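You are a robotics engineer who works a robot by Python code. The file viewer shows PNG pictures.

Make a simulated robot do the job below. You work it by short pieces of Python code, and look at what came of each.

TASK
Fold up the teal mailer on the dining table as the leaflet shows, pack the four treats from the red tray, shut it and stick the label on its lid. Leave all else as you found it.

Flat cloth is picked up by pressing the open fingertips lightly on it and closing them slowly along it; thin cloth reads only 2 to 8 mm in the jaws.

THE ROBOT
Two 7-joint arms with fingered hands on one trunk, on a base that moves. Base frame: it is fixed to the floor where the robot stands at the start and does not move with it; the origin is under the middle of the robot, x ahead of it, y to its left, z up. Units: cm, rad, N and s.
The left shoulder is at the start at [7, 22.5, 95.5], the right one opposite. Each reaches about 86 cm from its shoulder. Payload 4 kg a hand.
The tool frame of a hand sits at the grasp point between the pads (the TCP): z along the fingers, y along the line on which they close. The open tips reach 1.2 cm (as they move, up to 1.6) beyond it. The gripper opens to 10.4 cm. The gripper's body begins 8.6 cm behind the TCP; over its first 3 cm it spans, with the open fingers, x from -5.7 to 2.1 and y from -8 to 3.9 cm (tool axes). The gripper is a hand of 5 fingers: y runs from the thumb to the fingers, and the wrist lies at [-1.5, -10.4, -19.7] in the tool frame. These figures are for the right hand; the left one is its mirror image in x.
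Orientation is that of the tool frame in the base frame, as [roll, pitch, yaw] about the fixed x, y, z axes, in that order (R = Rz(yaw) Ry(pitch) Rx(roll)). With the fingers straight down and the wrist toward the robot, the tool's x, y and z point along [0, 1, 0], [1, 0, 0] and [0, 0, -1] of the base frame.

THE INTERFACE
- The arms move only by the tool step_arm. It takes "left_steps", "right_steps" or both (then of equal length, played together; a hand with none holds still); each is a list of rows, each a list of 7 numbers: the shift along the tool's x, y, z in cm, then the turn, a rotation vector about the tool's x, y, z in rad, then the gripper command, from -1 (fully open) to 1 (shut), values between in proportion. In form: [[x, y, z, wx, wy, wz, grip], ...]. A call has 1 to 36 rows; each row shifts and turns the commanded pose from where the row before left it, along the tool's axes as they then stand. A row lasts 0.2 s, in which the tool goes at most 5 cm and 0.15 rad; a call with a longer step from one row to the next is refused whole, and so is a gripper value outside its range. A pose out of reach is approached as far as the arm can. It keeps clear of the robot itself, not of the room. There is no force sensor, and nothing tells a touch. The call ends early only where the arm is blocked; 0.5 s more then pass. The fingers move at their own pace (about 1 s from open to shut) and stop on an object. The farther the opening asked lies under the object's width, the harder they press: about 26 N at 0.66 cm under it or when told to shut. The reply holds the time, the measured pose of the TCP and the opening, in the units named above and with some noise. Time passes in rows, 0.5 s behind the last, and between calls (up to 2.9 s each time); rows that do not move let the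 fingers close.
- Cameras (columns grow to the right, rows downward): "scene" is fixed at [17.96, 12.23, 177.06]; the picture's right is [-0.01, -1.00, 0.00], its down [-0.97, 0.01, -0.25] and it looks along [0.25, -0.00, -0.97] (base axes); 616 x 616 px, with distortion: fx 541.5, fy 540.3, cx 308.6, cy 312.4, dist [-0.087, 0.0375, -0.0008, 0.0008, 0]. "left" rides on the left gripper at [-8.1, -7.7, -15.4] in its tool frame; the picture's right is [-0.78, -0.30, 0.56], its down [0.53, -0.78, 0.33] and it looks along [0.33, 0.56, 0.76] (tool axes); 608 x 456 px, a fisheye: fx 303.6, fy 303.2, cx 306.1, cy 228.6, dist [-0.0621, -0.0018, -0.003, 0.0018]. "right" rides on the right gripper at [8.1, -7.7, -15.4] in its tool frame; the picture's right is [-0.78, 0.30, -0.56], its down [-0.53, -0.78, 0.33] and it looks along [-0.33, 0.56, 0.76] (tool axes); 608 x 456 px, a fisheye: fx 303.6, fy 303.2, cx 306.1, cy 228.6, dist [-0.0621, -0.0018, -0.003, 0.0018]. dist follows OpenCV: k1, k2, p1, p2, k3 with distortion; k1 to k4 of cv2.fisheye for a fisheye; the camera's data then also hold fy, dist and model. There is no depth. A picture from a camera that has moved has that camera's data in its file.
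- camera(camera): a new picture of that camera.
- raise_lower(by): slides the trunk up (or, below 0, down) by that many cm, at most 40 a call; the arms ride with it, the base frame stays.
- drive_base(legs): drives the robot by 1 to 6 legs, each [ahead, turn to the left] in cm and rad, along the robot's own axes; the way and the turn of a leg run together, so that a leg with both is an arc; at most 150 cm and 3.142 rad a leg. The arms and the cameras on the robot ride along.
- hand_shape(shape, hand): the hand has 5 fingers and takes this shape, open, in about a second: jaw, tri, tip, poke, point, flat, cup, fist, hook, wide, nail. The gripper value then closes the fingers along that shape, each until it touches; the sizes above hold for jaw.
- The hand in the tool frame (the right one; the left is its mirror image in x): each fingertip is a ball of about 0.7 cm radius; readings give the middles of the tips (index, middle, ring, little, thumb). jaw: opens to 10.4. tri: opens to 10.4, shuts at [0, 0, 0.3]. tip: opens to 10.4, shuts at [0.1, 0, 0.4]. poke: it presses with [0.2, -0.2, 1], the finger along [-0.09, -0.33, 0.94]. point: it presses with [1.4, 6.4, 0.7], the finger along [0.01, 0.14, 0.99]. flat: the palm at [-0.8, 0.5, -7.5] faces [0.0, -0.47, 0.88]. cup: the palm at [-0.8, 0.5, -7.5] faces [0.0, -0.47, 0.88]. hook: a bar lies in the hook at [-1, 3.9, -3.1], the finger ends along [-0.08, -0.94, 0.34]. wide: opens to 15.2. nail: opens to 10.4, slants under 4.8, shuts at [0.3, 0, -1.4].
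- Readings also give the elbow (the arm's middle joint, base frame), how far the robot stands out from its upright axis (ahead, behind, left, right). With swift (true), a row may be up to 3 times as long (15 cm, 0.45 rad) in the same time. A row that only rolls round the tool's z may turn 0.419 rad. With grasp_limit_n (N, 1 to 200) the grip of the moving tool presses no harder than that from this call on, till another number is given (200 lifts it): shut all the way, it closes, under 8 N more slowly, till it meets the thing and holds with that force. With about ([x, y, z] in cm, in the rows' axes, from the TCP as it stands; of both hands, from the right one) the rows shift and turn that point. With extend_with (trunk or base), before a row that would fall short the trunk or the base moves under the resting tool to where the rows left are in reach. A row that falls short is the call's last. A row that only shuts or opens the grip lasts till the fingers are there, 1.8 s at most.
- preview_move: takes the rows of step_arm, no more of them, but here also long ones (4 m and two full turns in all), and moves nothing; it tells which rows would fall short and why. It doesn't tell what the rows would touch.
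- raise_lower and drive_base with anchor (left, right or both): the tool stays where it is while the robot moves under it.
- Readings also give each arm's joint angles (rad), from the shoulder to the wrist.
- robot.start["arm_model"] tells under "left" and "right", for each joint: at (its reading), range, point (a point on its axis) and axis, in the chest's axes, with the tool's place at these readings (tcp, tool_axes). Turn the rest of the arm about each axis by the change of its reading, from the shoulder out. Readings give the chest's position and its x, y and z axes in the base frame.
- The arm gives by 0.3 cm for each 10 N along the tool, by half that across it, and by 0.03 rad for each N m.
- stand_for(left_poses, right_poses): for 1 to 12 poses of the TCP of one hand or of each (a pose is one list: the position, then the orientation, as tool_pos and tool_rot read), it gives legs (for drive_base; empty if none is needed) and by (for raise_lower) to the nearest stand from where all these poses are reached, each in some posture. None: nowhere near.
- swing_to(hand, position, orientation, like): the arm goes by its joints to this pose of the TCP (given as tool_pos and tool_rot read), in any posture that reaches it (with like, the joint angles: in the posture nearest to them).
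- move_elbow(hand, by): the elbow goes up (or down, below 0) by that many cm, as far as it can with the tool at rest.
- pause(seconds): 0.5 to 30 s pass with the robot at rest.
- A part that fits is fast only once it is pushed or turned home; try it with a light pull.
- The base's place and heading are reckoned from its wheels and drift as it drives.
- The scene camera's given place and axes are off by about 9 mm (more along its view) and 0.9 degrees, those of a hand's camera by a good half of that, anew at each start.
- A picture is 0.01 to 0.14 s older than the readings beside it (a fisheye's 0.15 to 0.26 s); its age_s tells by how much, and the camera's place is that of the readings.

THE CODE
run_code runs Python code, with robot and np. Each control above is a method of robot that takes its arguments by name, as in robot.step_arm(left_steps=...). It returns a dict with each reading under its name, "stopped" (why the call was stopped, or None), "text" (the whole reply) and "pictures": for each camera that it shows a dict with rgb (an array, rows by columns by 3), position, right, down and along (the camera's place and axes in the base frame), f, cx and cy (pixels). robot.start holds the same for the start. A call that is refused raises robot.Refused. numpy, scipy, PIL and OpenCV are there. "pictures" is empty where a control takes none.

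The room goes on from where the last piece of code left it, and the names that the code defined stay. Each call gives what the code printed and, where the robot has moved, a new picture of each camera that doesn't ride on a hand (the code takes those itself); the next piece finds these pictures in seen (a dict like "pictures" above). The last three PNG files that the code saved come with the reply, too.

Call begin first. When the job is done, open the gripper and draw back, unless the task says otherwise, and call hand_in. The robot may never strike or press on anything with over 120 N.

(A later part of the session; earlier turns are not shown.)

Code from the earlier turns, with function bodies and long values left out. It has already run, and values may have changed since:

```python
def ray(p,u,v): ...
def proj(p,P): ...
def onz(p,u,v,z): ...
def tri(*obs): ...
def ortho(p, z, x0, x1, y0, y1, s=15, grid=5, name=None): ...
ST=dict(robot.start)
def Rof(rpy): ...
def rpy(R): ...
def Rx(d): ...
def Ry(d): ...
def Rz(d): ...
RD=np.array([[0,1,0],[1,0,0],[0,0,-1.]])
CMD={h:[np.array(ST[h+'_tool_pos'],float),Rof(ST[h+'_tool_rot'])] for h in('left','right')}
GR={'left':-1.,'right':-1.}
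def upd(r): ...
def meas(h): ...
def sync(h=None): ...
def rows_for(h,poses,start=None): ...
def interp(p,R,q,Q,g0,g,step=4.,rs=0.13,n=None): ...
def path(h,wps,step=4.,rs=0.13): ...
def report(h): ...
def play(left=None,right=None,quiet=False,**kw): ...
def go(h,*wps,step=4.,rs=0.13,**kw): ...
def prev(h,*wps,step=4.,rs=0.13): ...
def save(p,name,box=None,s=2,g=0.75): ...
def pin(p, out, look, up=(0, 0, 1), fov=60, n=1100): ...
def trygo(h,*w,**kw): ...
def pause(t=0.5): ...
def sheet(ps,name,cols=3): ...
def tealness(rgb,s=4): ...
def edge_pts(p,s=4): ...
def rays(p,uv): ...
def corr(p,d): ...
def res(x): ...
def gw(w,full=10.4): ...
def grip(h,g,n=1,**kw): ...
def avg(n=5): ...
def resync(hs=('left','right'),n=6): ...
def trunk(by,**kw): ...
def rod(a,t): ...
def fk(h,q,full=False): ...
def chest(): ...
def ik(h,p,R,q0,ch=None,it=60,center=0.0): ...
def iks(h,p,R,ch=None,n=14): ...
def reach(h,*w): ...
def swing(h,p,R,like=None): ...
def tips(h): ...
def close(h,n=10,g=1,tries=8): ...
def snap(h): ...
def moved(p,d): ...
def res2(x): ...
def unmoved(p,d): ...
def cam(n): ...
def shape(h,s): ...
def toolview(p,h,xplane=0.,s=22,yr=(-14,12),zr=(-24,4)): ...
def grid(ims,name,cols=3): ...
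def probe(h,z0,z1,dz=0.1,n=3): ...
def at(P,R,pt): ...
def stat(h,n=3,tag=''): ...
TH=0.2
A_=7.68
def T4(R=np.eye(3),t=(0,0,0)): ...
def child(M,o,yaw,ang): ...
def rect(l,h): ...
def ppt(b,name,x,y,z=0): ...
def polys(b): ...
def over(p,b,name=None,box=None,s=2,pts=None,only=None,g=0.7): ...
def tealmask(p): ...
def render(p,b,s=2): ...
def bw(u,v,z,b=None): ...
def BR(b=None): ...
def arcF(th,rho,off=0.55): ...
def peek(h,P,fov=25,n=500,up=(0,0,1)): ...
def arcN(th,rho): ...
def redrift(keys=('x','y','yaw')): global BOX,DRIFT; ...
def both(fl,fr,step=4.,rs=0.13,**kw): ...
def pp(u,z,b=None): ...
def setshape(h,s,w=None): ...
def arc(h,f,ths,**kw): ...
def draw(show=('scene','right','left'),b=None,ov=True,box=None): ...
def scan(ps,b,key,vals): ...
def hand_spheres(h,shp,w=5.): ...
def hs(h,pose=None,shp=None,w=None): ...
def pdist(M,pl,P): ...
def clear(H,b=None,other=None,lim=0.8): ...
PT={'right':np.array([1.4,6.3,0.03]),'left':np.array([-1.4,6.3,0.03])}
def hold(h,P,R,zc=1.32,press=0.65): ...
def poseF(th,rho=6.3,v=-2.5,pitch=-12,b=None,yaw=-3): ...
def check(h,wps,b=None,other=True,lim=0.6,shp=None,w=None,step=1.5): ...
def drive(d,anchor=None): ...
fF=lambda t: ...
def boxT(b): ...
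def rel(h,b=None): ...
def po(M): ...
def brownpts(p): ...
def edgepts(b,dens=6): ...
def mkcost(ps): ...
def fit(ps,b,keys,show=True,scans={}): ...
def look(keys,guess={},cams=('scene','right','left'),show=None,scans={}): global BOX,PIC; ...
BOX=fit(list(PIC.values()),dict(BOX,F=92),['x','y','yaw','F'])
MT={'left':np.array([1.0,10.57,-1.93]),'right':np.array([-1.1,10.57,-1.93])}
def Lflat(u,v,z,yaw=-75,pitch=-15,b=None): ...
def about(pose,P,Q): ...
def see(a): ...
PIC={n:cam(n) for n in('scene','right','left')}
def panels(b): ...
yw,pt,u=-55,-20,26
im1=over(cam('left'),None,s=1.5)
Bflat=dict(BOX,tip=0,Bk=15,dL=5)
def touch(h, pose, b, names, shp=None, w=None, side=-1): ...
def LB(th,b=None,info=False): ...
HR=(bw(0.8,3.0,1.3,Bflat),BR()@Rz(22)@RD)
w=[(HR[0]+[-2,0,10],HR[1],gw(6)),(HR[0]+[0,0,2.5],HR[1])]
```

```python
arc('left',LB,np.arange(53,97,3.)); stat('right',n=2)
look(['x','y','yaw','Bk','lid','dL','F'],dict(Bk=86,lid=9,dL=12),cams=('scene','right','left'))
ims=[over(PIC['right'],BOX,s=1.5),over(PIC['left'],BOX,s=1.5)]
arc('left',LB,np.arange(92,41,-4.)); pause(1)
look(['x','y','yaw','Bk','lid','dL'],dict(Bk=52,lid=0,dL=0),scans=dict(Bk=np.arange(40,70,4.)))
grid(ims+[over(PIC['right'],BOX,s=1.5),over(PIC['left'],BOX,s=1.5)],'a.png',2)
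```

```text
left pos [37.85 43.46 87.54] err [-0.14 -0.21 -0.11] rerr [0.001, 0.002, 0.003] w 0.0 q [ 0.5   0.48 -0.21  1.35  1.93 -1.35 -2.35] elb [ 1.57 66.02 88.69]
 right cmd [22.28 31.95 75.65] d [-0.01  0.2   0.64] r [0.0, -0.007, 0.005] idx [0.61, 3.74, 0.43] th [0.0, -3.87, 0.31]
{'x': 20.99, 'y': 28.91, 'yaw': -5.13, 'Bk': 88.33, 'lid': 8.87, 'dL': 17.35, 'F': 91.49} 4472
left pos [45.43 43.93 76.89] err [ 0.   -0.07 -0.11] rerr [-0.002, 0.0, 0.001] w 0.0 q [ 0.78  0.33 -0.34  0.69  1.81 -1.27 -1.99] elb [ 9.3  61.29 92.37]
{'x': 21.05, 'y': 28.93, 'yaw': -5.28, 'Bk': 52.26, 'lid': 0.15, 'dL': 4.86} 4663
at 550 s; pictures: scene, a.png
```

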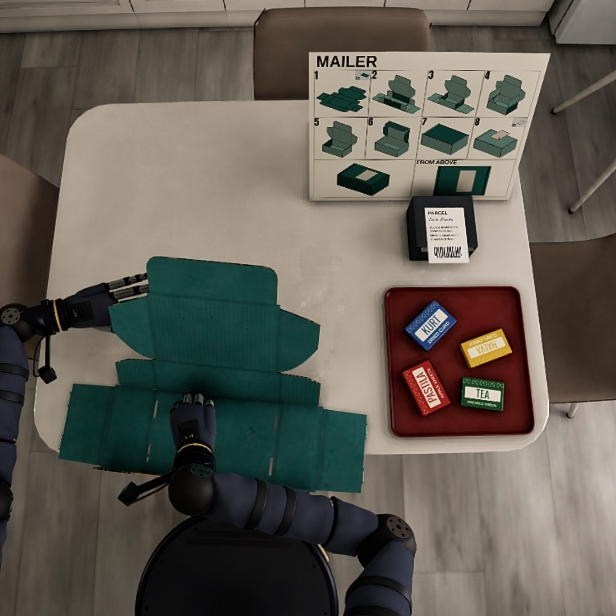

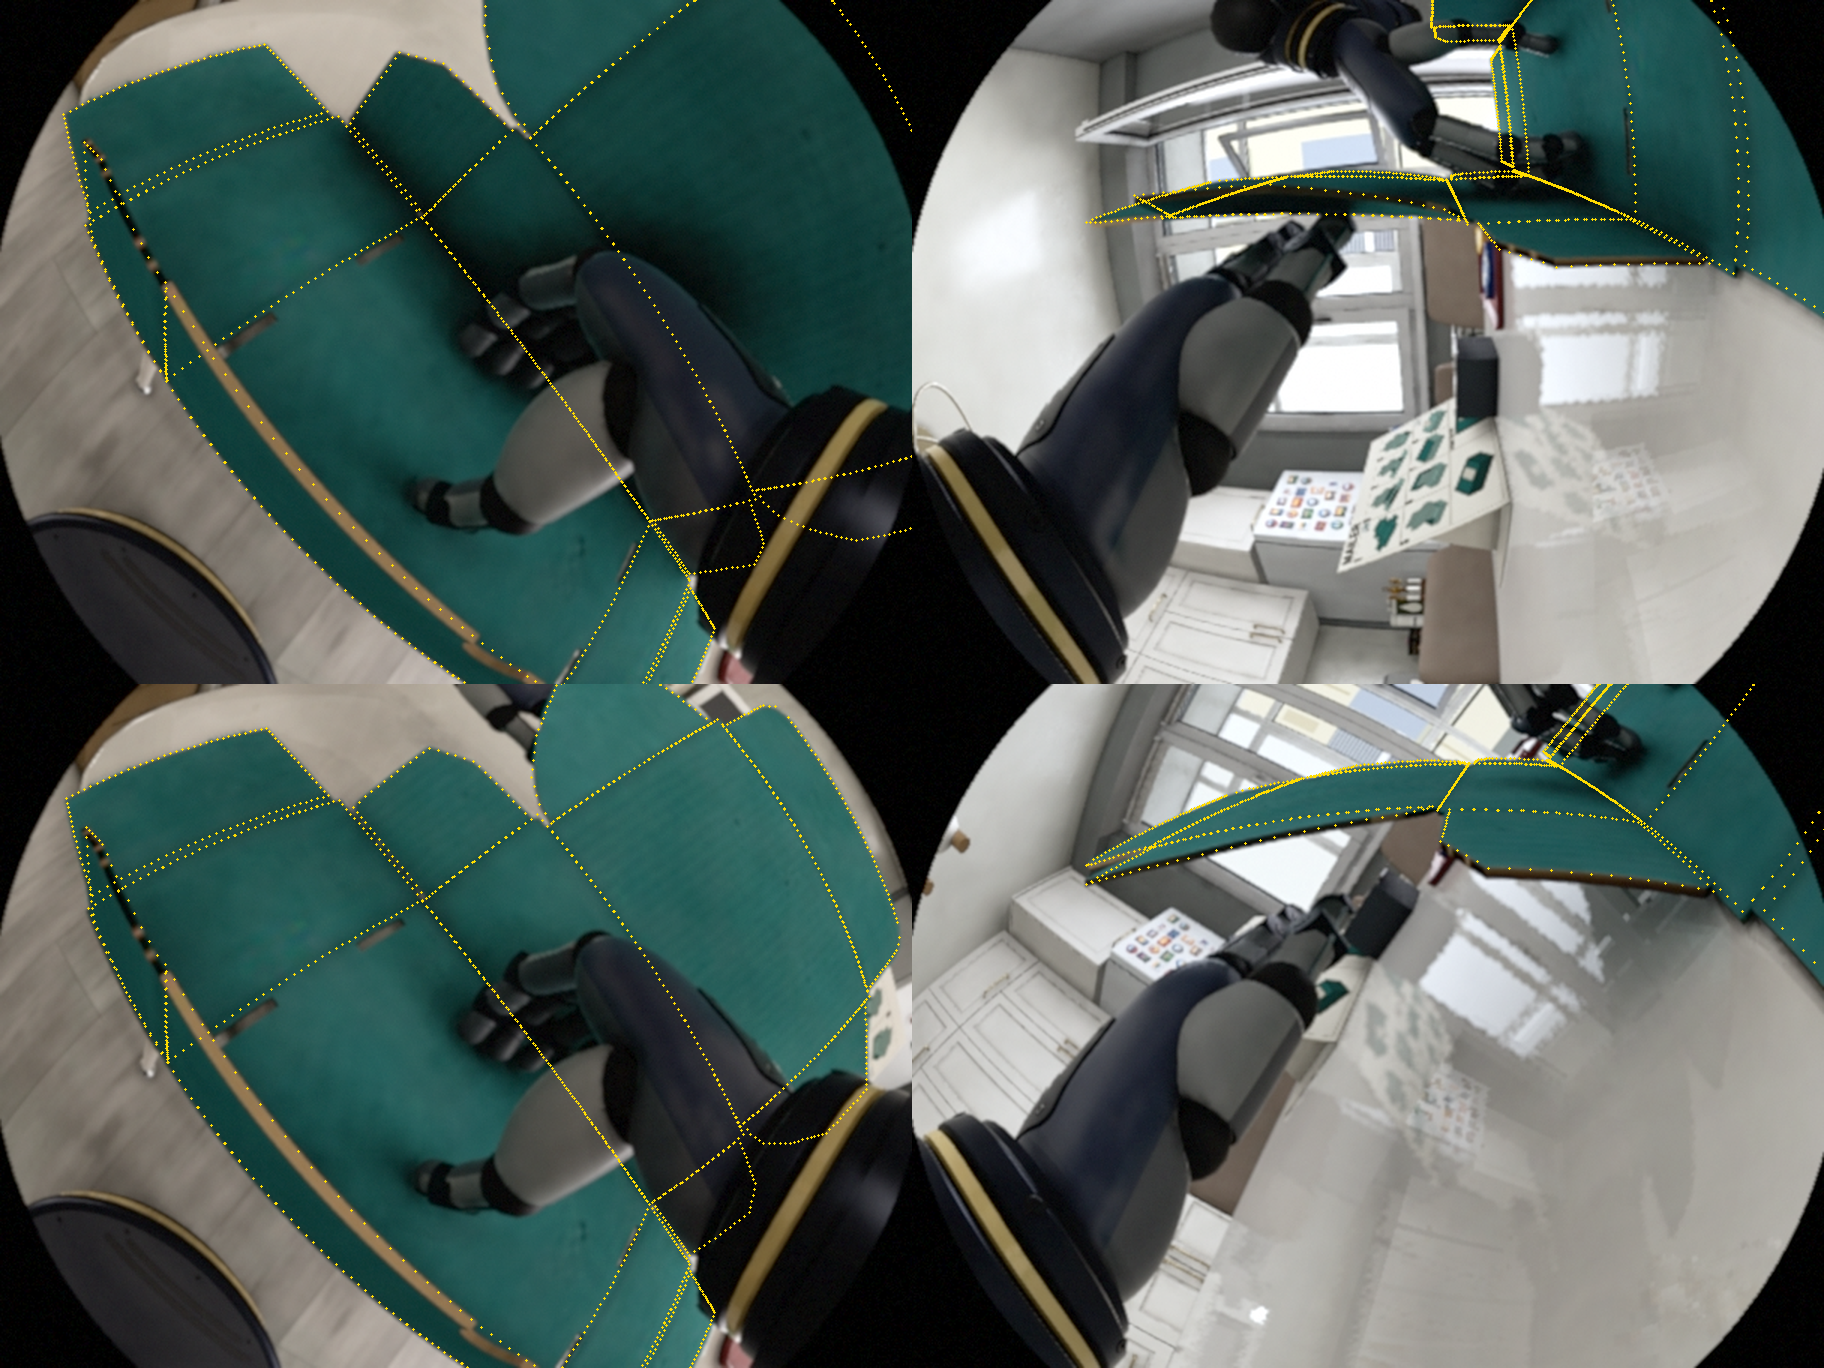

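```python
go('left',(CMD['left'][0]+BR()@np.array([-1,13,2]),None),step=3,quiet=True)
go('left',(CMD['left'][0]+[-10,3,9],Rz(-50)@Ry(-10)@RD),quiet=True)
go('right',(CMD['right'][0]+[0,0,3],None),step=1,quiet=True); go('right',(CMD['right'][0]+[-3,-2,8],None),step=2,quiet=True)
go('right',([14,12,88],Rz(20)@RD))
setshape('left','point'); setshape('right','point')
look(['x','y','yaw','Bk','F'])
def push2(b,gap=0,z=2.0):
    out=[]
    for h,s in(('left',1),('right',-1)):
        R=BR(b)@Rz(-22*s)@Ry(-6)@RD; out.append([(at(bw(-A_-0.85-gap,13*s,z,b),R,PT[h]),R)])
    return out
Bt=dict(BOX,x=28.5,y=29.8,yaw=0.5)
for h,i in(('left',0),('right',1)):
    w=[push2(BOX,2,9.5)[i][0],push2(BOX,1.5)[i][0]]; print(check(h,w),reach(h,*w,push2(Bt)[i][0]))
print(clear(hs('left',push2(Bt)[0][0]),Bt,hs('right',push2(Bt)[1][0])))
```

```text
right pos [16.27 19.11 87.38] err [ 2.27  7.11 -0.62] rerr [0.001, 0.006, -0.016] w 6.02 q [ 0.59  0.65 -0.87  2.51  0.5  -1.76  0.89] elb [  1.25 -12.19  91.8 ]
left point 0.0 [[-1.38, 6.66, -0.19], [0.96, -0.72, -5.41], [2.47, -0.99, -5.91], [3.58, -1.06, -6.25], [-1.76, 3.28, -2.69]] None
left 9.59 [[-1.43, 6.2, 0.01], [0.86, -0.73, -5.73], [2.44, -0.93, -6.31], [3.7, -0.98, -6.63], [-1.79, 2.96, -2.66]]
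right point 0.02 [[1.35, 6.22, 0.08], [-1.0, -0.83, -5.13], [-2.51, -0.99, -5.88], [-3.6, -0.94, -6.13], [1.82, 3.37, -2.75]] None
right 0.02 [[1.32, 5.9, 0.22], [-1.03, -0.66, -5.65], [-2.43, -0.88, -6.24], [-3.67, -0.95, -6.67], [1.81, 3.12, -2.68]]
{'x': 21.07, 'y': 28.9, 'yaw': -5.21, 'Bk': 52.33, 'F': 91.28} 4193
{} (False, 'left hand would fall short: row 6, 7, 8 (row 6: joint 4 at its end (1 is at the shoulder); short by 1.7 cm and 0.017 rad; another posture of the arm reaches the last pose; with extend_with the robot looks for a place from which the rows are in reach)')
{} (False, 'right hand would fall short: row 1, 2, 3 (row 1: joint 4 at its end (1 is at the shoulder); short by 3.6 cm and 0.035 rad; another posture of the arm reaches the last pose; with extend_with the robot looks for a place from which the rows are in reach)')
{'F:index': 0.7, 'eFL:index': 0.1}
at 562 s; pictures: scene
```

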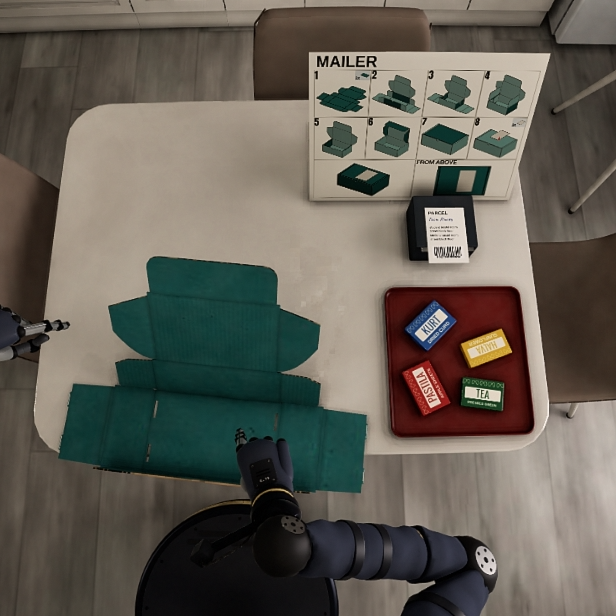

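```python
def play(left=None,right=None,quiet=False,**kw):
    P={k:list(v) for k,v in(('left',left),('right',right)) if v}
    n=max(len(v) for v in P.values())
    for v in P.values(): v+= [v[-1]]*(n-len(v))
    for i in range(0,n,36):
        a={h+'_steps':rows_for(h,v[i:i+36]) for h,v in P.items()}
        r=upd(robot.step_arm(**a,**kw))
        for h,v in P.items():
            q,Q,g=v[i:i+36][-1]; CMD[h]=[q.copy(),Q.copy()]; GR[h]=g
        far=[h for h in P if np.linalg.norm(meas(h)[0]-CMD[h][0])>1.6]
        if r['stopped'] or far or 'short' in r['text']:
            print('STOPPED/SHORT',r['stopped'],[l for l in r['text'].split('\n') if ':' not in l[:28] or 'short' in l])
            for h in P: report(h); sync(h)
            raise RuntimeError('move did not finish')
    if not quiet:
        for h in P: report(h)
    return True
def must(h,*w,**kw):
    ok,t=reach(h,*w)
    if not ok: raise RuntimeError(t)
    return go(h,*w,**kw)
trunk(11)
for h,i in(('left',0),('right',1)):
    w=[push2(BOX,2,9.5)[i][0],push2(BOX,1.5)[i][0]]; print(check(h,w),reach(h,*w,push2(Bt)[i][0]))
```

```text
left bias [ 0.1  -1.39 10.8 ]
right bias [ 2.09  7.16 10.24]
chest [-21.45, 29.22, 124.49]
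{} (True, 'every row is in reach')
{} (False, 'right hand would fall short: row 1, 2, 3, 4, 5 (row 1: joint 4 at its end (1 is at the shoulder); short by 3.7 cm and 0.017 rad; another posture of the arm reaches the last pose; with extend_with the robot looks for a place from which the rows are in reach)')
at 567 s; pictures: scene
```

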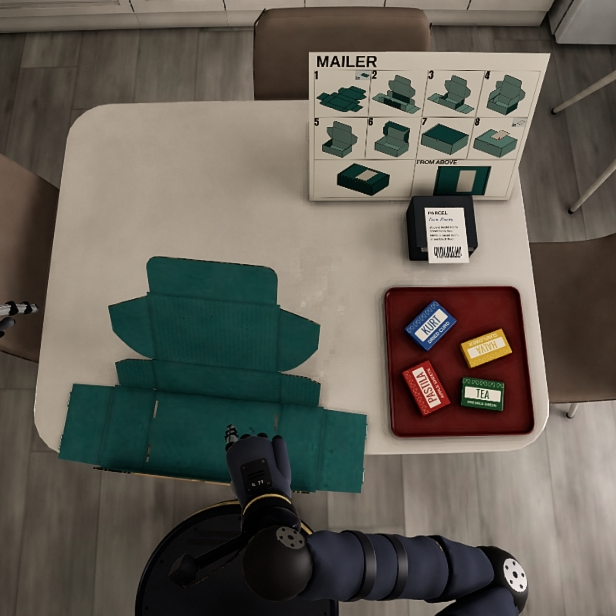

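```python
drive(-6)
look(['x','y','yaw'])
for h,i in(('left',0),('right',1)):
    w=[push2(BOX,2,9.5)[i][0],push2(BOX,1.2)[i][0]]
    if h=='right': w=[([11,18,87],Rz(18)@RD)]+w
    c_=check(h,w); print(c_)
    if not c_: must(h,*w,step=3)
resync(n=3)
```

```text
drive None [-27.52, 29.36, -0.007]
left bias [-6.02  0.01  0.  ]
right bias [-5.99 -0.01  0.06]
{'x': 21.06, 'y': 28.9, 'yaw': -5.3} 4109
{}
left pos [ 7.59 47.02 76.5 ] err [-0.05  0.16  0.08] rerr [-0.003, 0.004, 0.001] w 9.59 q [-0.35  0.72 -0.43  2.14  0.22 -0.74  0.31] elb [-26.97  72.8   99.94]
{}
right pos [ 4.54 13.72 76.23] err [-0.03  0.01 -0.19] rerr [-0.001, 0.005, 0.002] w 0.02 q [-0.01  0.91 -1.06  2.19 -0.29 -0.95  1.14] elb [-20.33 -17.99 102.93]
left bias [0.07 0.17 0.19]
right bias [-0.04  0.   -0.14]
at 578 s; pictures: scene
```

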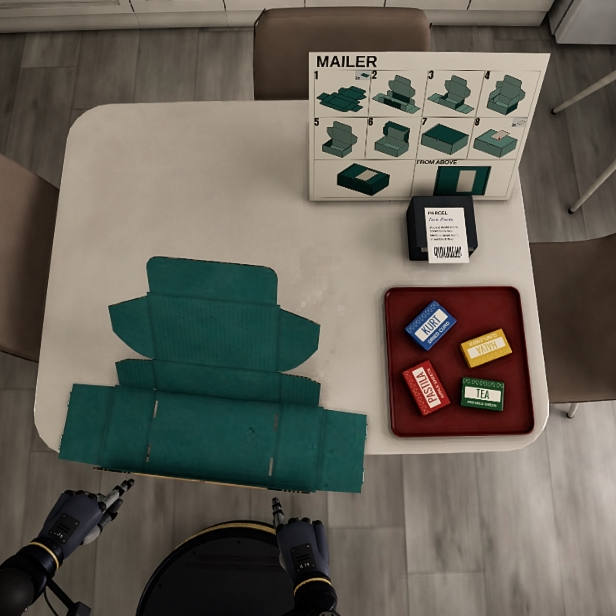

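```python
Bm=dict(BOX,x=23,yaw=-1,y=29.2)
both(*push2(BOX,0.1),step=0.7,quiet=True); both(*push2(Bm),step=0.6,quiet=True); both(*push2(Bt),step=0.6)
both(*push2(Bt,1.5),quiet=True)
look(['x','y','yaw','Bk','F'],dict(x=Bt['x'],y=29.3,yaw=0.5),show=('scene',))
```

```text
left pos [14.34 46.16 76.4 ] err [-0.2  -0.17 -0.02] rerr [0.005, 0.0, -0.005] w 9.59 q [-0.15  0.58 -0.46  2.    0.22 -0.85  0.31] elb [-22.54  69.01  96.64]
right pos [14.83 13.02 76.41] err [ 0.   -0.01 -0.01] rerr [-0.002, -0.002, 0.001] w 0.02 q [ 0.31  0.88 -1.1   1.99  0.08 -0.79  0.92] elb [-13.15 -17.68 103.35]
{'x': 28.32, 'y': 28.78, 'yaw': 0.08, 'Bk': 49.73, 'F': 96.41} 4364
at 585 s; pictures: scene, a.png
```

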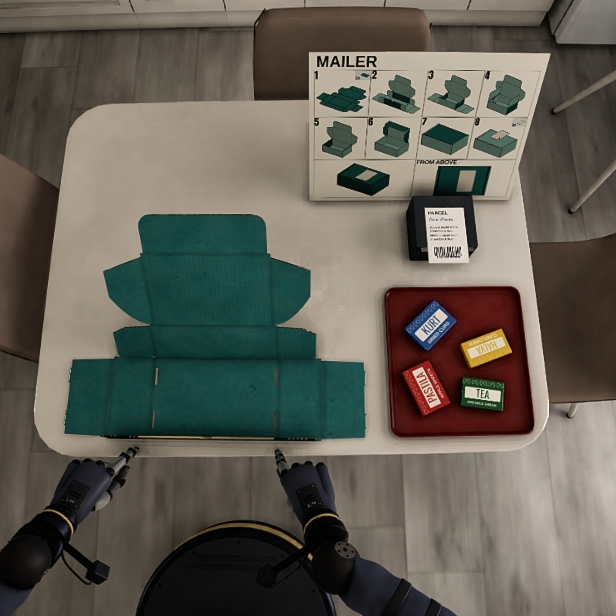

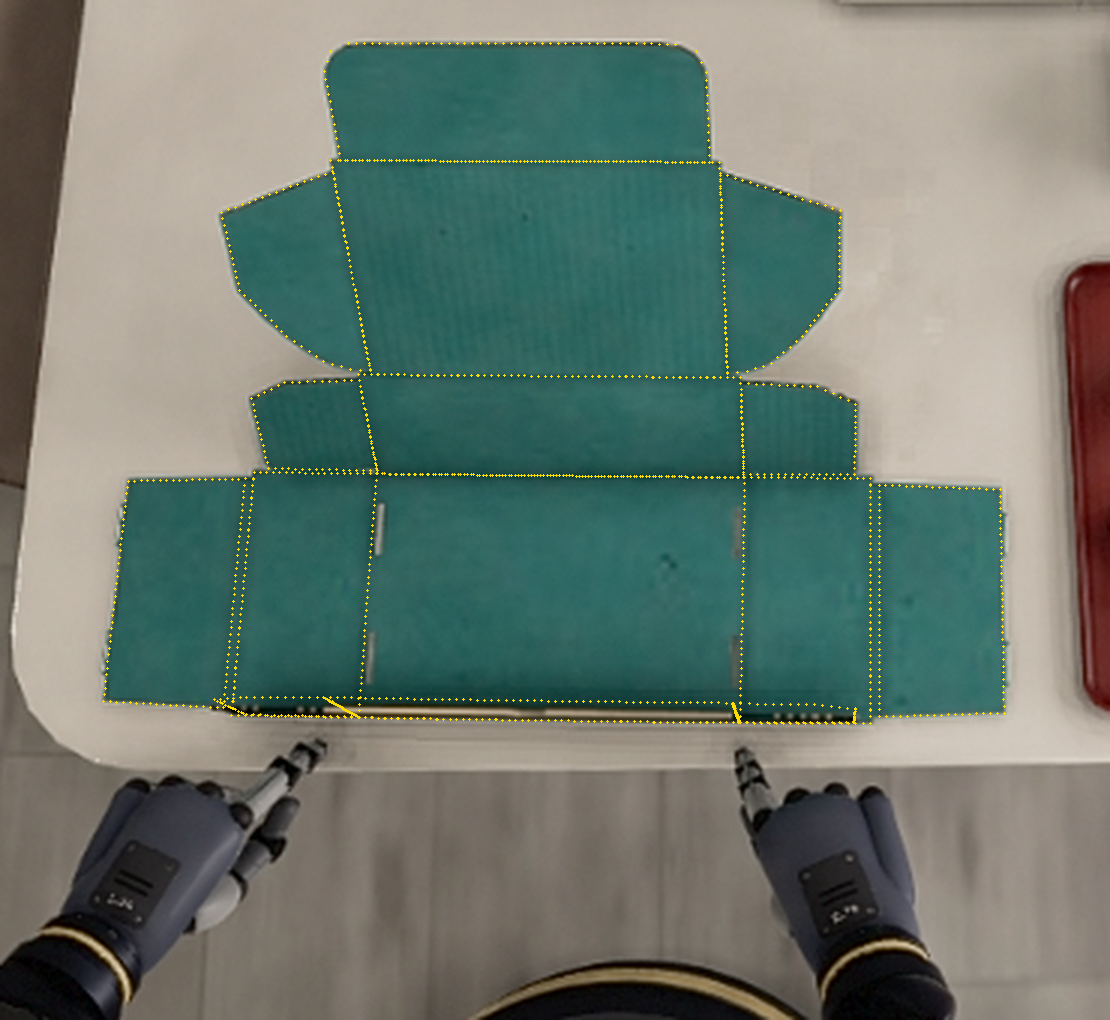

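```python
BOX.update(F=92,Bk=51)
both([(CMD['left'][0]+[-1,6,11],None)],[(CMD['right'][0]+[-1,-4,11],None)],quiet=True)
drive(11); setshape('right','jaw')
look(['x','y','yaw','Bk'],cams=('scene','left','right'))
B1=dict(BOX)
def bend(th,b=None):  # th = back wall angle; the lid leads elastically
    b=dict(b or B1); k=np.clip((th-52)/36,0,1); b.update(Bk=th,lid=13*k,tuck=1.5*k); return b
def LT(th,info=False,v=1.0,r=2.5,b=None):
    b=bend(th,b); f=lambda *x: np.interp(th,[45,90,130],x)
    R=BR(b)@Ry(-f(25,20,10))@Rz(f(-92,-97,-97))@Ry(f(-60,-45,-30))@RD
    ps,who=touch('left',(at(ppt(b,'tuck',r,v,-0.8),R,PT['left']),R),b,['tuck','lid','dL'],'point')
    return (ps,who) if info else ps
HR=(bw(-1.0,-23.3,1.25),BR()@Rz(40)@RD); print(np.round((HR[0]+np.array([[0.6,5.9,0],[-1.1,5.9,0],[-2.8,5.9,0],[0,-6,0]])@HR[1].T-bw(0,0,0))[:,:2],1).tolist())
q=ST['left_joint angles']
for th in (45,52,70,90,110,128,134):
    ps,who=LT(th,True); q,e,m,el=ik('left',*ps,q,center=0.3)
    print(th,who,ps[0],round(e,1),round(m,2),q,clear(hs('left',ps),bend(th),hs('right',HR,'jaw',10.3)),{k:v for k,v in clear(hs('right',HR,'jaw',10.3),bend(th)).items() if k[1]!='R' or k[0]=='d'})
```

```text
drive None [-16.62, 28.97, -0.009]
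left bias [10.76 -0.3  -0.14]
right bias [10.79 -0.08  0.18]
right jaw 9.45 [[0.63, 5.66, 0.26], [-1.07, 4.97, 0.35], [-2.69, 5.45, 0.12], [-4.29, 4.8, -1.42], [0.21, -5.55, 0.25]] None
right 10.28 [[0.63, 5.66, 0.26], [-1.09, 5.95, 0.41], [-2.69, 5.95, 0.01], [-4.32, 5.72, -1.87], [0.09, -6.03, 0.23]]
{'x': 28.2, 'y': 28.8, 'yaw': 0.15, 'Bk': 49.49} 4243
[[3.2, -19.0], [4.3, -20.3], [5.4, -21.6], [-5.5, -27.2]]
45 ('tuck', np.str_('palm'), [4.0, 9.4]) [58.92 33.01 87.12] 15.7 0.4 [ 1.16  0.25 -1.9   0.43  0.35  1.47  0.57] {'tuck:index': 0.3, 'tuck:palm': -0.0} {}
52 ('tuck', np.str_('palm'), [4.4, 9.3]) [56.76 33.2  89.43] 12.1 0.4 [ 1.15  0.27 -1.71  0.43  0.15  1.45  0.66] {'tuck:index': 0.3, 'tuck:palm': -0.0} {}
70 ('tuck', np.str_('palm'), [5.5, 9.1]) [47.53 33.65 95.16] 0.0 0.41 [ 1.12  0.28 -1.32  0.44 -0.32  1.45  0.85] {'tuck:index': 0.2, 'tuck:palm': -0.0} {}
90 ('tuck', np.str_('index'), [2.5, 1.0]) [35.96 34.09 96.57] 0.0 1.04 [ 0.95  0.74 -1.24  1.42 -0.52  0.97  1.13] {'lid:thumb': 0.5, 'tuck:index': 0.0, 'tuck:thumb': 0.1} {}
110 ('tuck', np.str_('thumb'), [1.0, 6.6]) [27.4  34.61 94.43] 0.0 0.72 [ 0.83  0.91 -1.24  1.79 -0.73  0.75  1.37] {'lid:thumb': 0.5, 'tuck:index': 0.2, 'tuck:thumb': 0.0} {'eBR:mid': 0.6}
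128 ('tuck', np.str_('thumb'), [1.6, 6.7]) [20.77 35.   90.3 ] 0.0 0.54 [ 0.73  0.99 -1.29  1.97 -0.97  0.62  1.56] {'tuck:index': 0.3, 'tuck:thumb': 0.0} {'eBR:mid': 0.3, 'eBR:index': -0.6}
134 ('tuck', np.str_('thumb'), [1.7, 6.7]) [18.98 35.04 88.43] 0.0 0.52 [ 0.64  0.99 -1.26  1.99 -1.04  0.6   1.57] {'tuck:index': 0.4, 'tuck:thumb': -0.0} {'eBR:mid': 0.3, 'eBR:index': -0.7}
at 593 s; pictures: scene
```

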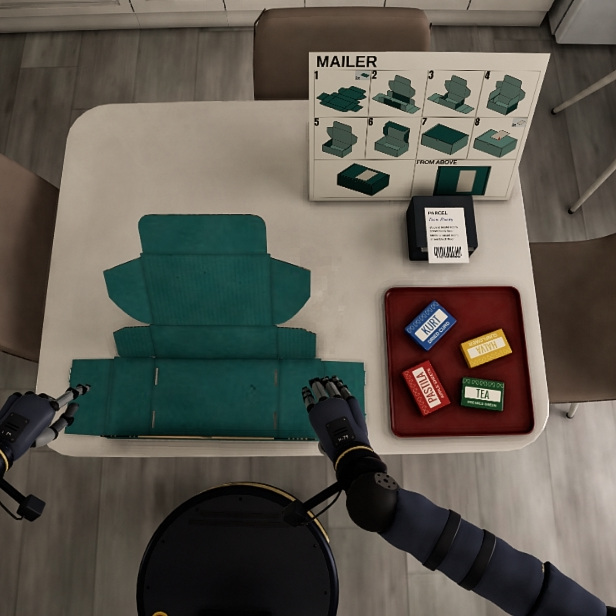

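```python
def LT(th,info=False,b=None):
    b=bend(th,b); f=lambda *x: np.interp(th,[45,70,90,130],x)
    R=BR(b)@Ry(-f(10,12,12,5))@Rz(f(-52,-75,-97,-102))@Ry(f(-45,-42,-35,-25))@RD
    ps,who=touch('left',(at(ppt(b,'tuck',f(1.5,2.5,3,3),f(6.5,4.5,1,0.5),-0.8),R,PT['left']),R),b,['tuck','lid','dL'],'point')
    return (ps,who) if info else ps
HR=(bw(-0.8,-23.9,1.25),BR()@Rz(30)@RD)
q=ST['left_joint angles']
for th in (43,50,60,70,90,110,128,134):
    ps,who=LT(th,True); q,e,m,el=ik('left',*ps,q,center=0.3)
    print(th,who,ps[0],round(e,1),round(m,2),q,clear(hs('left',ps),bend(th),hs('right',HR,'jaw',10.3)),{k:v for k,v in clear(hs('right',HR,'jaw',10.3),bend(th)).items() if k[1]!='R' or k[0]=='d'})
p,R=LT(44); wl=[(p+BR()@np.array([-8,14,2]),R),(p+BR()@np.array([-1,8,-1]),R),(p,R)]
print(check('left',wl),reach('left',*wl,*[LT(t) for t in (50,60,70,80,90,110,130)]))
wr=[(HR[0]+[0,0,3],HR[1])]; print(check('right',wr),reach('right',*wr,HR))
```

```text
43 ('dL', np.str_('palm'), [5.0, -12.7]) [56.83 39.76 82.56] 1.5 0.04 [ 0.95  0.14 -1.43  0.08  0.25  1.06  0.74] {'dL:index': 0.7, 'dL:palm': -0.0} {}
50 ('dL', np.str_('palm'), [7.1, -12.7]) [55.33 39.52 85.68] 89.1 0.0 [ 1.19 -0.4  -1.45  0.03  0.07  2.01  1.01] {'dL:palm': -0.2, 'dL:thumb': 0.2} {}
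60 ('tuck', np.str_('index'), [3.4, 10.5]) [51.37 38.94 90.88] 81.3 0.0 [ 1.27 -0.4  -1.46  0.03 -0.01  2.01  0.86] {'tuck:index': -0.0} {}
70 ('tuck', np.str_('index'), [5.2, 10.4]) [46.61 38.25 94.64] 74.2 0.0 [ 1.26 -0.4  -1.49  0.03 -0.09  2.01  0.63] {'tuck:index': -0.0, 'tuck:palm': 0.4} {}
90 ('tuck', np.str_('index'), [3.0, 1.0]) [35.22 34.79 97.47] 106.9 0.0 [ 0.24 -0.4  -1.83  0.03 -0.49  2.01 -1.  ] {'tuck:index': -0.0, 'tuck:thumb': 0.1} {}
110 ('tuck', np.str_('index'), [3.0, 0.7]) [26.73 34.71 95.13] 167.6 0.0 [-1.07 -0.4  -1.12  0.03 -0.84  0.57 -3.  ] {'tuck:index': -0.0, 'tuck:thumb': 0.2} {}
128 ('tuck', np.str_('index'), [3.0, 0.5]) [20.34 34.6  90.67] 44.4 0.0 [ 0.33  0.54 -0.51  1.88 -1.55  1.32 -3.  ] {'tuck:index': -0.0, 'tuck:thumb': 0.3} {'eBR:index': 0.5}
134 ('tuck', np.str_('index'), [3.0, 0.5]) [18.57 34.58 88.69] 45.4 0.0 [ 0.29  0.57 -0.55  1.9  -1.56  1.27 -3.  ] {'tuck:index': -0.0, 'tuck:thumb': 0.3} {'eBR:index': 0.5}
{} (False, 'left hand would fall short: row 11 (row 11: the arm is stretched; short by 3.2 cm and 0.0 rad; another posture of the arm reaches the last pose; with extend_with the robot looks for a place from which the rows are in reach)')
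{} (True, 'every row is in reach')
at 593 s; pictures: scene
```

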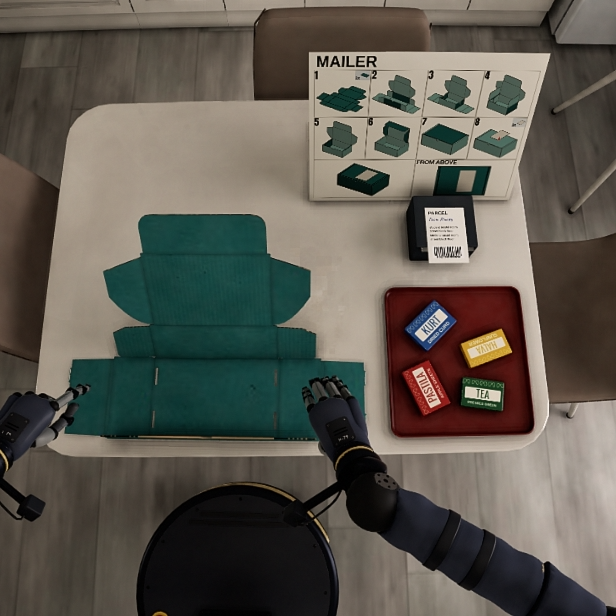

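```python
setshape('left','jaw')
JT=np.array([-0.6,5.85,0.35])
def LT(th,info=False,b=None):
    b=bend(th,b); f=lambda *x: np.interp(th,[45,70,90,130],x)
    R=BR(b)@Rz(f(-15,-22,-30,-55))@Ry(f(0,0,-5,-12))@RD
    E=ppt(b,'tuck',7.15,1.5,0); n=panels(b)['tuck'][0][:3,2]; d=panels(b)['tuck'][0][:3,0]
    k=np.clip((th-70)/25,0,1); P=(1-k)*(E+BR(b)@np.array([0.8,0,-2.6]))+k*(E-2.6*d-0.8*n)
    ps=(at(P,R,JT),R); ex=BR(b)[:,0]*(1-k)-n*k
    lo,hi=-2.0,2.0
    for _ in range(12):
        m=(lo+hi)/2; C,r,t=hs('left',(ps[0]+ex*m,R),'jaw',10.3); M,pl=panels(b)['tuck']; ok=np.isin(t,['index','mid','ring','little'])
        s=((C[ok]-E)@(-n)); dd=pdist(M,pl,C[ok])-r[ok]
        if dd.min()>0 and m>-1.2: hi=m
        else: lo=m
    ps=(ps[0]+ex*hi,R); return (ps,round(hi,2)) if info else ps
q=ST['left_joint angles']
for th in (45,50,60,70,80,90,110,128,134):
    ps,who=LT(th,True); q,e,m,el=ik('left',*ps,q,center=0.3)
    print(th,who,ps[0],round(e,1),round(m,2),q,clear(hs('left',ps),bend(th),hs('right',HR,'jaw',10.3)))
p,R=LT(45); wl=[([30,48,104],Rz(-25)@RD),(p+[0,0,7],R),(p,R)]
print(check('left',wl),reach('left',*wl,*[LT(t) for t in (50,60,70,80,90,110,130)]))
```

```text
left jaw 9.33 [[-0.6, 5.63, 0.34], [1.08, 5.13, 0.4], [2.8, 4.92, 0.24], [4.29, 4.7, -1.48], [-0.14, -5.65, 0.28]] None
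left 9.64 [[-0.6, 5.63, 0.34], [1.11, 5.93, 0.36], [2.65, 6.04, -0.04], [4.35, 5.65, -1.9], [0.06, -5.91, 0.07]]
45 -0.69 [51.6  32.45 94.01] 0.0 0.65 [ 1.05  0.25 -1.03  1.24  0.61 -1.2   0.59] {'tuck:mid': 0.1, 'tuck:index': -0.3, 'tuck:little': 0.6, 'tuck:ring': 0.6}
50 -0.68 [49.73 32.58 95.77] 0.0 0.74 [ 1.16  0.34 -1.2   1.36  0.74 -1.18  0.7 ] {'tuck:mid': 0.2, 'tuck:index': -0.3, 'tuck:little': 0.7, 'tuck:ring': 0.6}
60 -0.67 [44.59 32.83 99.3 ] 0.0 0.78 [ 1.27  0.47 -1.33  1.63  0.84 -1.23  0.84] {'tuck:mid': 0.3, 'tuck:index': -0.3, 'tuck:ring': 0.8}
70 -0.65 [ 38.55  33.07 101.69] 0.0 0.63 [ 1.36  0.57 -1.42  1.88  0.89 -1.27  0.97] {'tuck:mid': 0.3, 'tuck:index': -0.3}
80 -0.03 [ 32.83  33.42 102.38] 0.0 0.39 [ 1.36  0.66 -1.44  2.12  0.84 -1.29  1.06] {'tuck:mid': 0.4, 'tuck:index': -0.3}
90 0.08 [ 27.34  33.75 101.87] 0.0 0.19 [ 1.3   0.73 -1.45  2.33  0.74 -1.31  1.12] {'tuck:mid': 0.5, 'tuck:index': -0.3}
110 -0.04 [19.24 34.66 98.64] 3.1 0.0 [ 0.97  0.88 -1.35  2.51  0.53 -1.23  0.93] {'tuck:mid': 0.7, 'tuck:index': -0.2}
128 -0.02 [13.41 35.29 93.23] 6.1 0.0 [ 0.52  1.01 -1.25  2.51  0.32 -0.96  0.64] {'tuck:mid': 0.7, 'tuck:index': -0.2}
134 -0.02 [11.65 35.35 91.05] 4.8 0.0 [ 0.31  1.   -1.16  2.51  0.24 -0.91  0.55] {'tuck:mid': 0.6, 'tuck:index': -0.2}
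{} (False, 'left hand would fall short: row 26, 27, 28, 29 (row 26: joint 4 at its end (1 is at the shoulder); short by 1.9 cm and 0.052 rad; the last pose is in reach with the trunk moved by 5.0 cm; with extend_with the robot looks for a place from which the rows are in reach)')
at 597 s; pictures: scene
```

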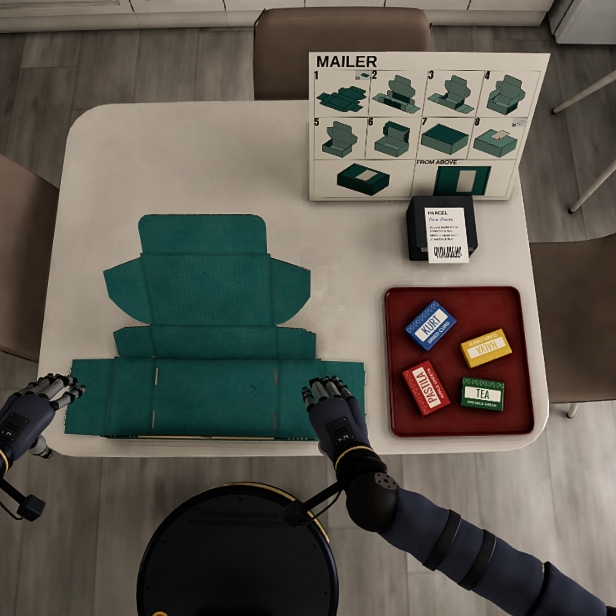

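```python
drive(-6); trunk(3)
look(['x','y','yaw','Bk']); B1=dict(BOX); HR=(bw(-0.8,-23.9,1.25),BR()@Rz(30)@RD)
p,R=LT(44); wl=[([28,46,104],Rz(-25)@RD),(p+[0,0,7],R),(p,R)]
print(check('left',wl),reach('left',*wl,*[LT(t) for t in (50,60,70,80,90,110,132)]))
wr=[(HR[0]+[0,0,3],HR[1])]; print(check('right',wr),reach('right',*wr,HR))
```

```text
drive None [-22.39, 28.99, -0.008]
left bias [-5.85 -0.   -0.2 ]
right bias [-5.77  0.08 -0.06]
left bias [-0.05  0.17  3.17]
right bias [ 0.04 -0.04  3.07]
chest [-22.49, 29.11, 127.52]
{'x': 28.27, 'y': 28.78, 'yaw': 0.16, 'Bk': 49.44} 4123
{} (True, 'every row is in reach')
{} (True, 'every row is in reach')
at 611 s; pictures: scene
```

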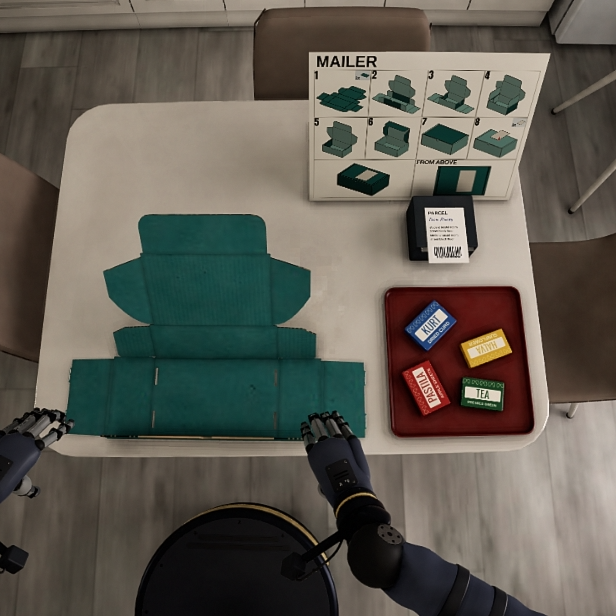

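```python
HR=(HR[0],HR[1]@np.eye(3)); HRR=BR()@Rz(30)@Ry(-1)@RD
must('right',(HR[0]+[0,0,3],HRR),step=3,quiet=True); hold('right',HR[0],HRR,zc=1.22,press=0.85)
must('left',*wl,step=3)
arc('left',LT,np.arange(46,96,2.5)); stat('right',n=2)
look(['x','y','yaw','Bk','lid'],dict(Bk=92,lid=13),show=('scene','right'))
```

```text
hold right cmd [27.54  4.88 75.42] d [-0.02  0.04  0.64] r [0.005, -0.016, -0.003] idx [0.63, 5.66, 0.26] th [-0.03, -6.03, 0.05]
left pos [52.07 32.32 94.22] err [ 0.04 -0.12  0.58] rerr [-0.006, -0.012, 0.002] w 9.71 q [ 1.05 -0.02 -0.69  0.74  0.43 -1.02  0.25] elb [ 14.12  49.73 112.48]
left pos [ 26.04  33.86 101.41] err [ 0.13 -0.04 -0.14] rerr [0.0, 0.0, 0.004] w 9.71 q [ 0.58  0.41 -0.69  2.14  0.51 -1.54  0.42] elb [  3.26  63.44 102.92]
 right cmd [27.54  4.88 75.42] d [-0.04  0.1   0.73] r [0.006, -0.016, -0.001] idx [0.63, 5.66, 0.26] th [0.02, -5.9, 0.12]
{'x': 28.26, 'y': 28.73, 'yaw': 0.38, 'Bk': 97.87, 'lid': 8.17} 5262
at 630 s; pictures: scene, a.png, b.png
```

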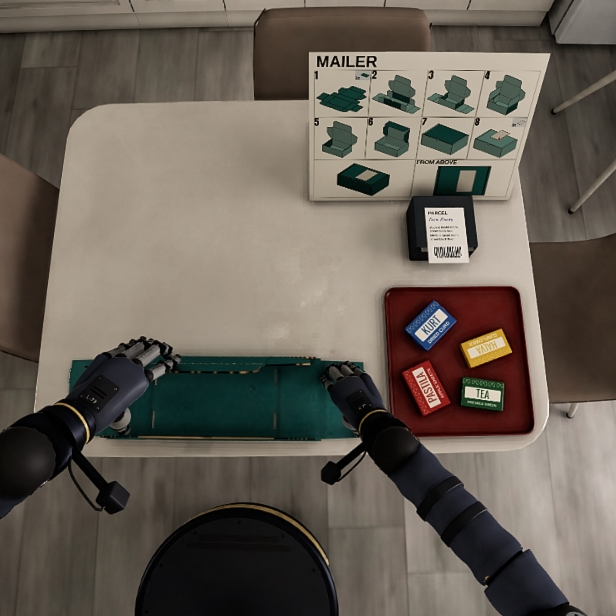

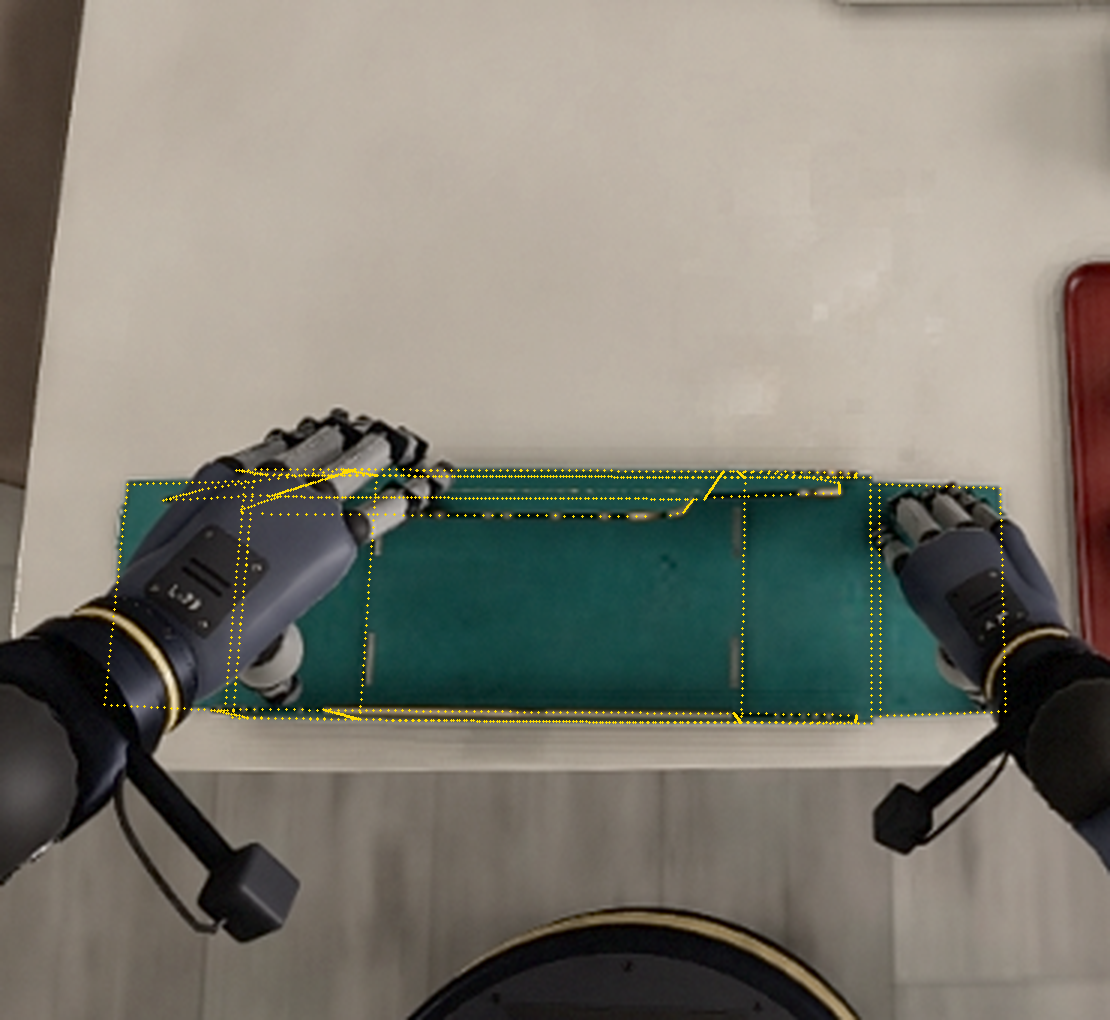

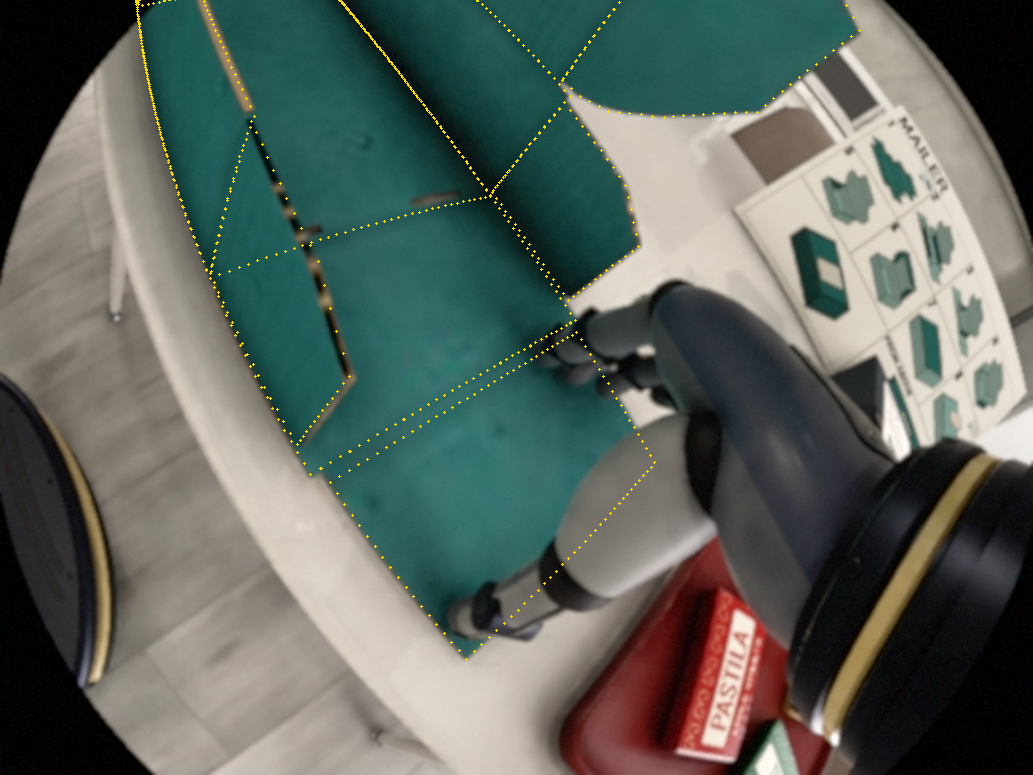

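```python
arc('left',LT,np.r_[np.arange(96,126,2.5),126]); pause(1.5)
look(['x','y','yaw','Bk','lid'],dict(Bk=130,lid=9)); im1=over(PIC['right'],BOX,s=1.5)
arc('left',LT,np.arange(123,74,-3.)); pause(2)
look(['x','y','yaw','Bk','lid'],dict(Bk=91,lid=0)); grid([im1,over(PIC['right'],BOX,s=1.5),over(PIC['left'],BOX,s=1.5)],'a.png',2)
```

```text
left pos [14.04 35.17 93.88] err [ 0.01 -0.04 -0.05] rerr [0.002, -0.001, -0.0] w 9.71 q [ 0.18  0.73 -0.73  2.37  0.57 -1.06  0.16] elb [ -8.97  72.46 102.84]
{'x': 28.33, 'y': 28.72, 'yaw': 0.31, 'Bk': 127.75, 'lid': 10.26} 4528
left pos [ 35.96  32.93 102.22] err [ 0.18 -0.3   0.01] rerr [0.0, 0.006, 0.002] w 9.65 q [ 0.79  0.26 -0.69  1.74  0.5  -1.53  0.4 ] elb [  8.8   58.48 106.  ]
{'x': 28.3, 'y': 28.76, 'yaw': 0.36, 'Bk': 94.79, 'lid': 3.32} 4729
at 646 s; pictures: scene, a.png
```

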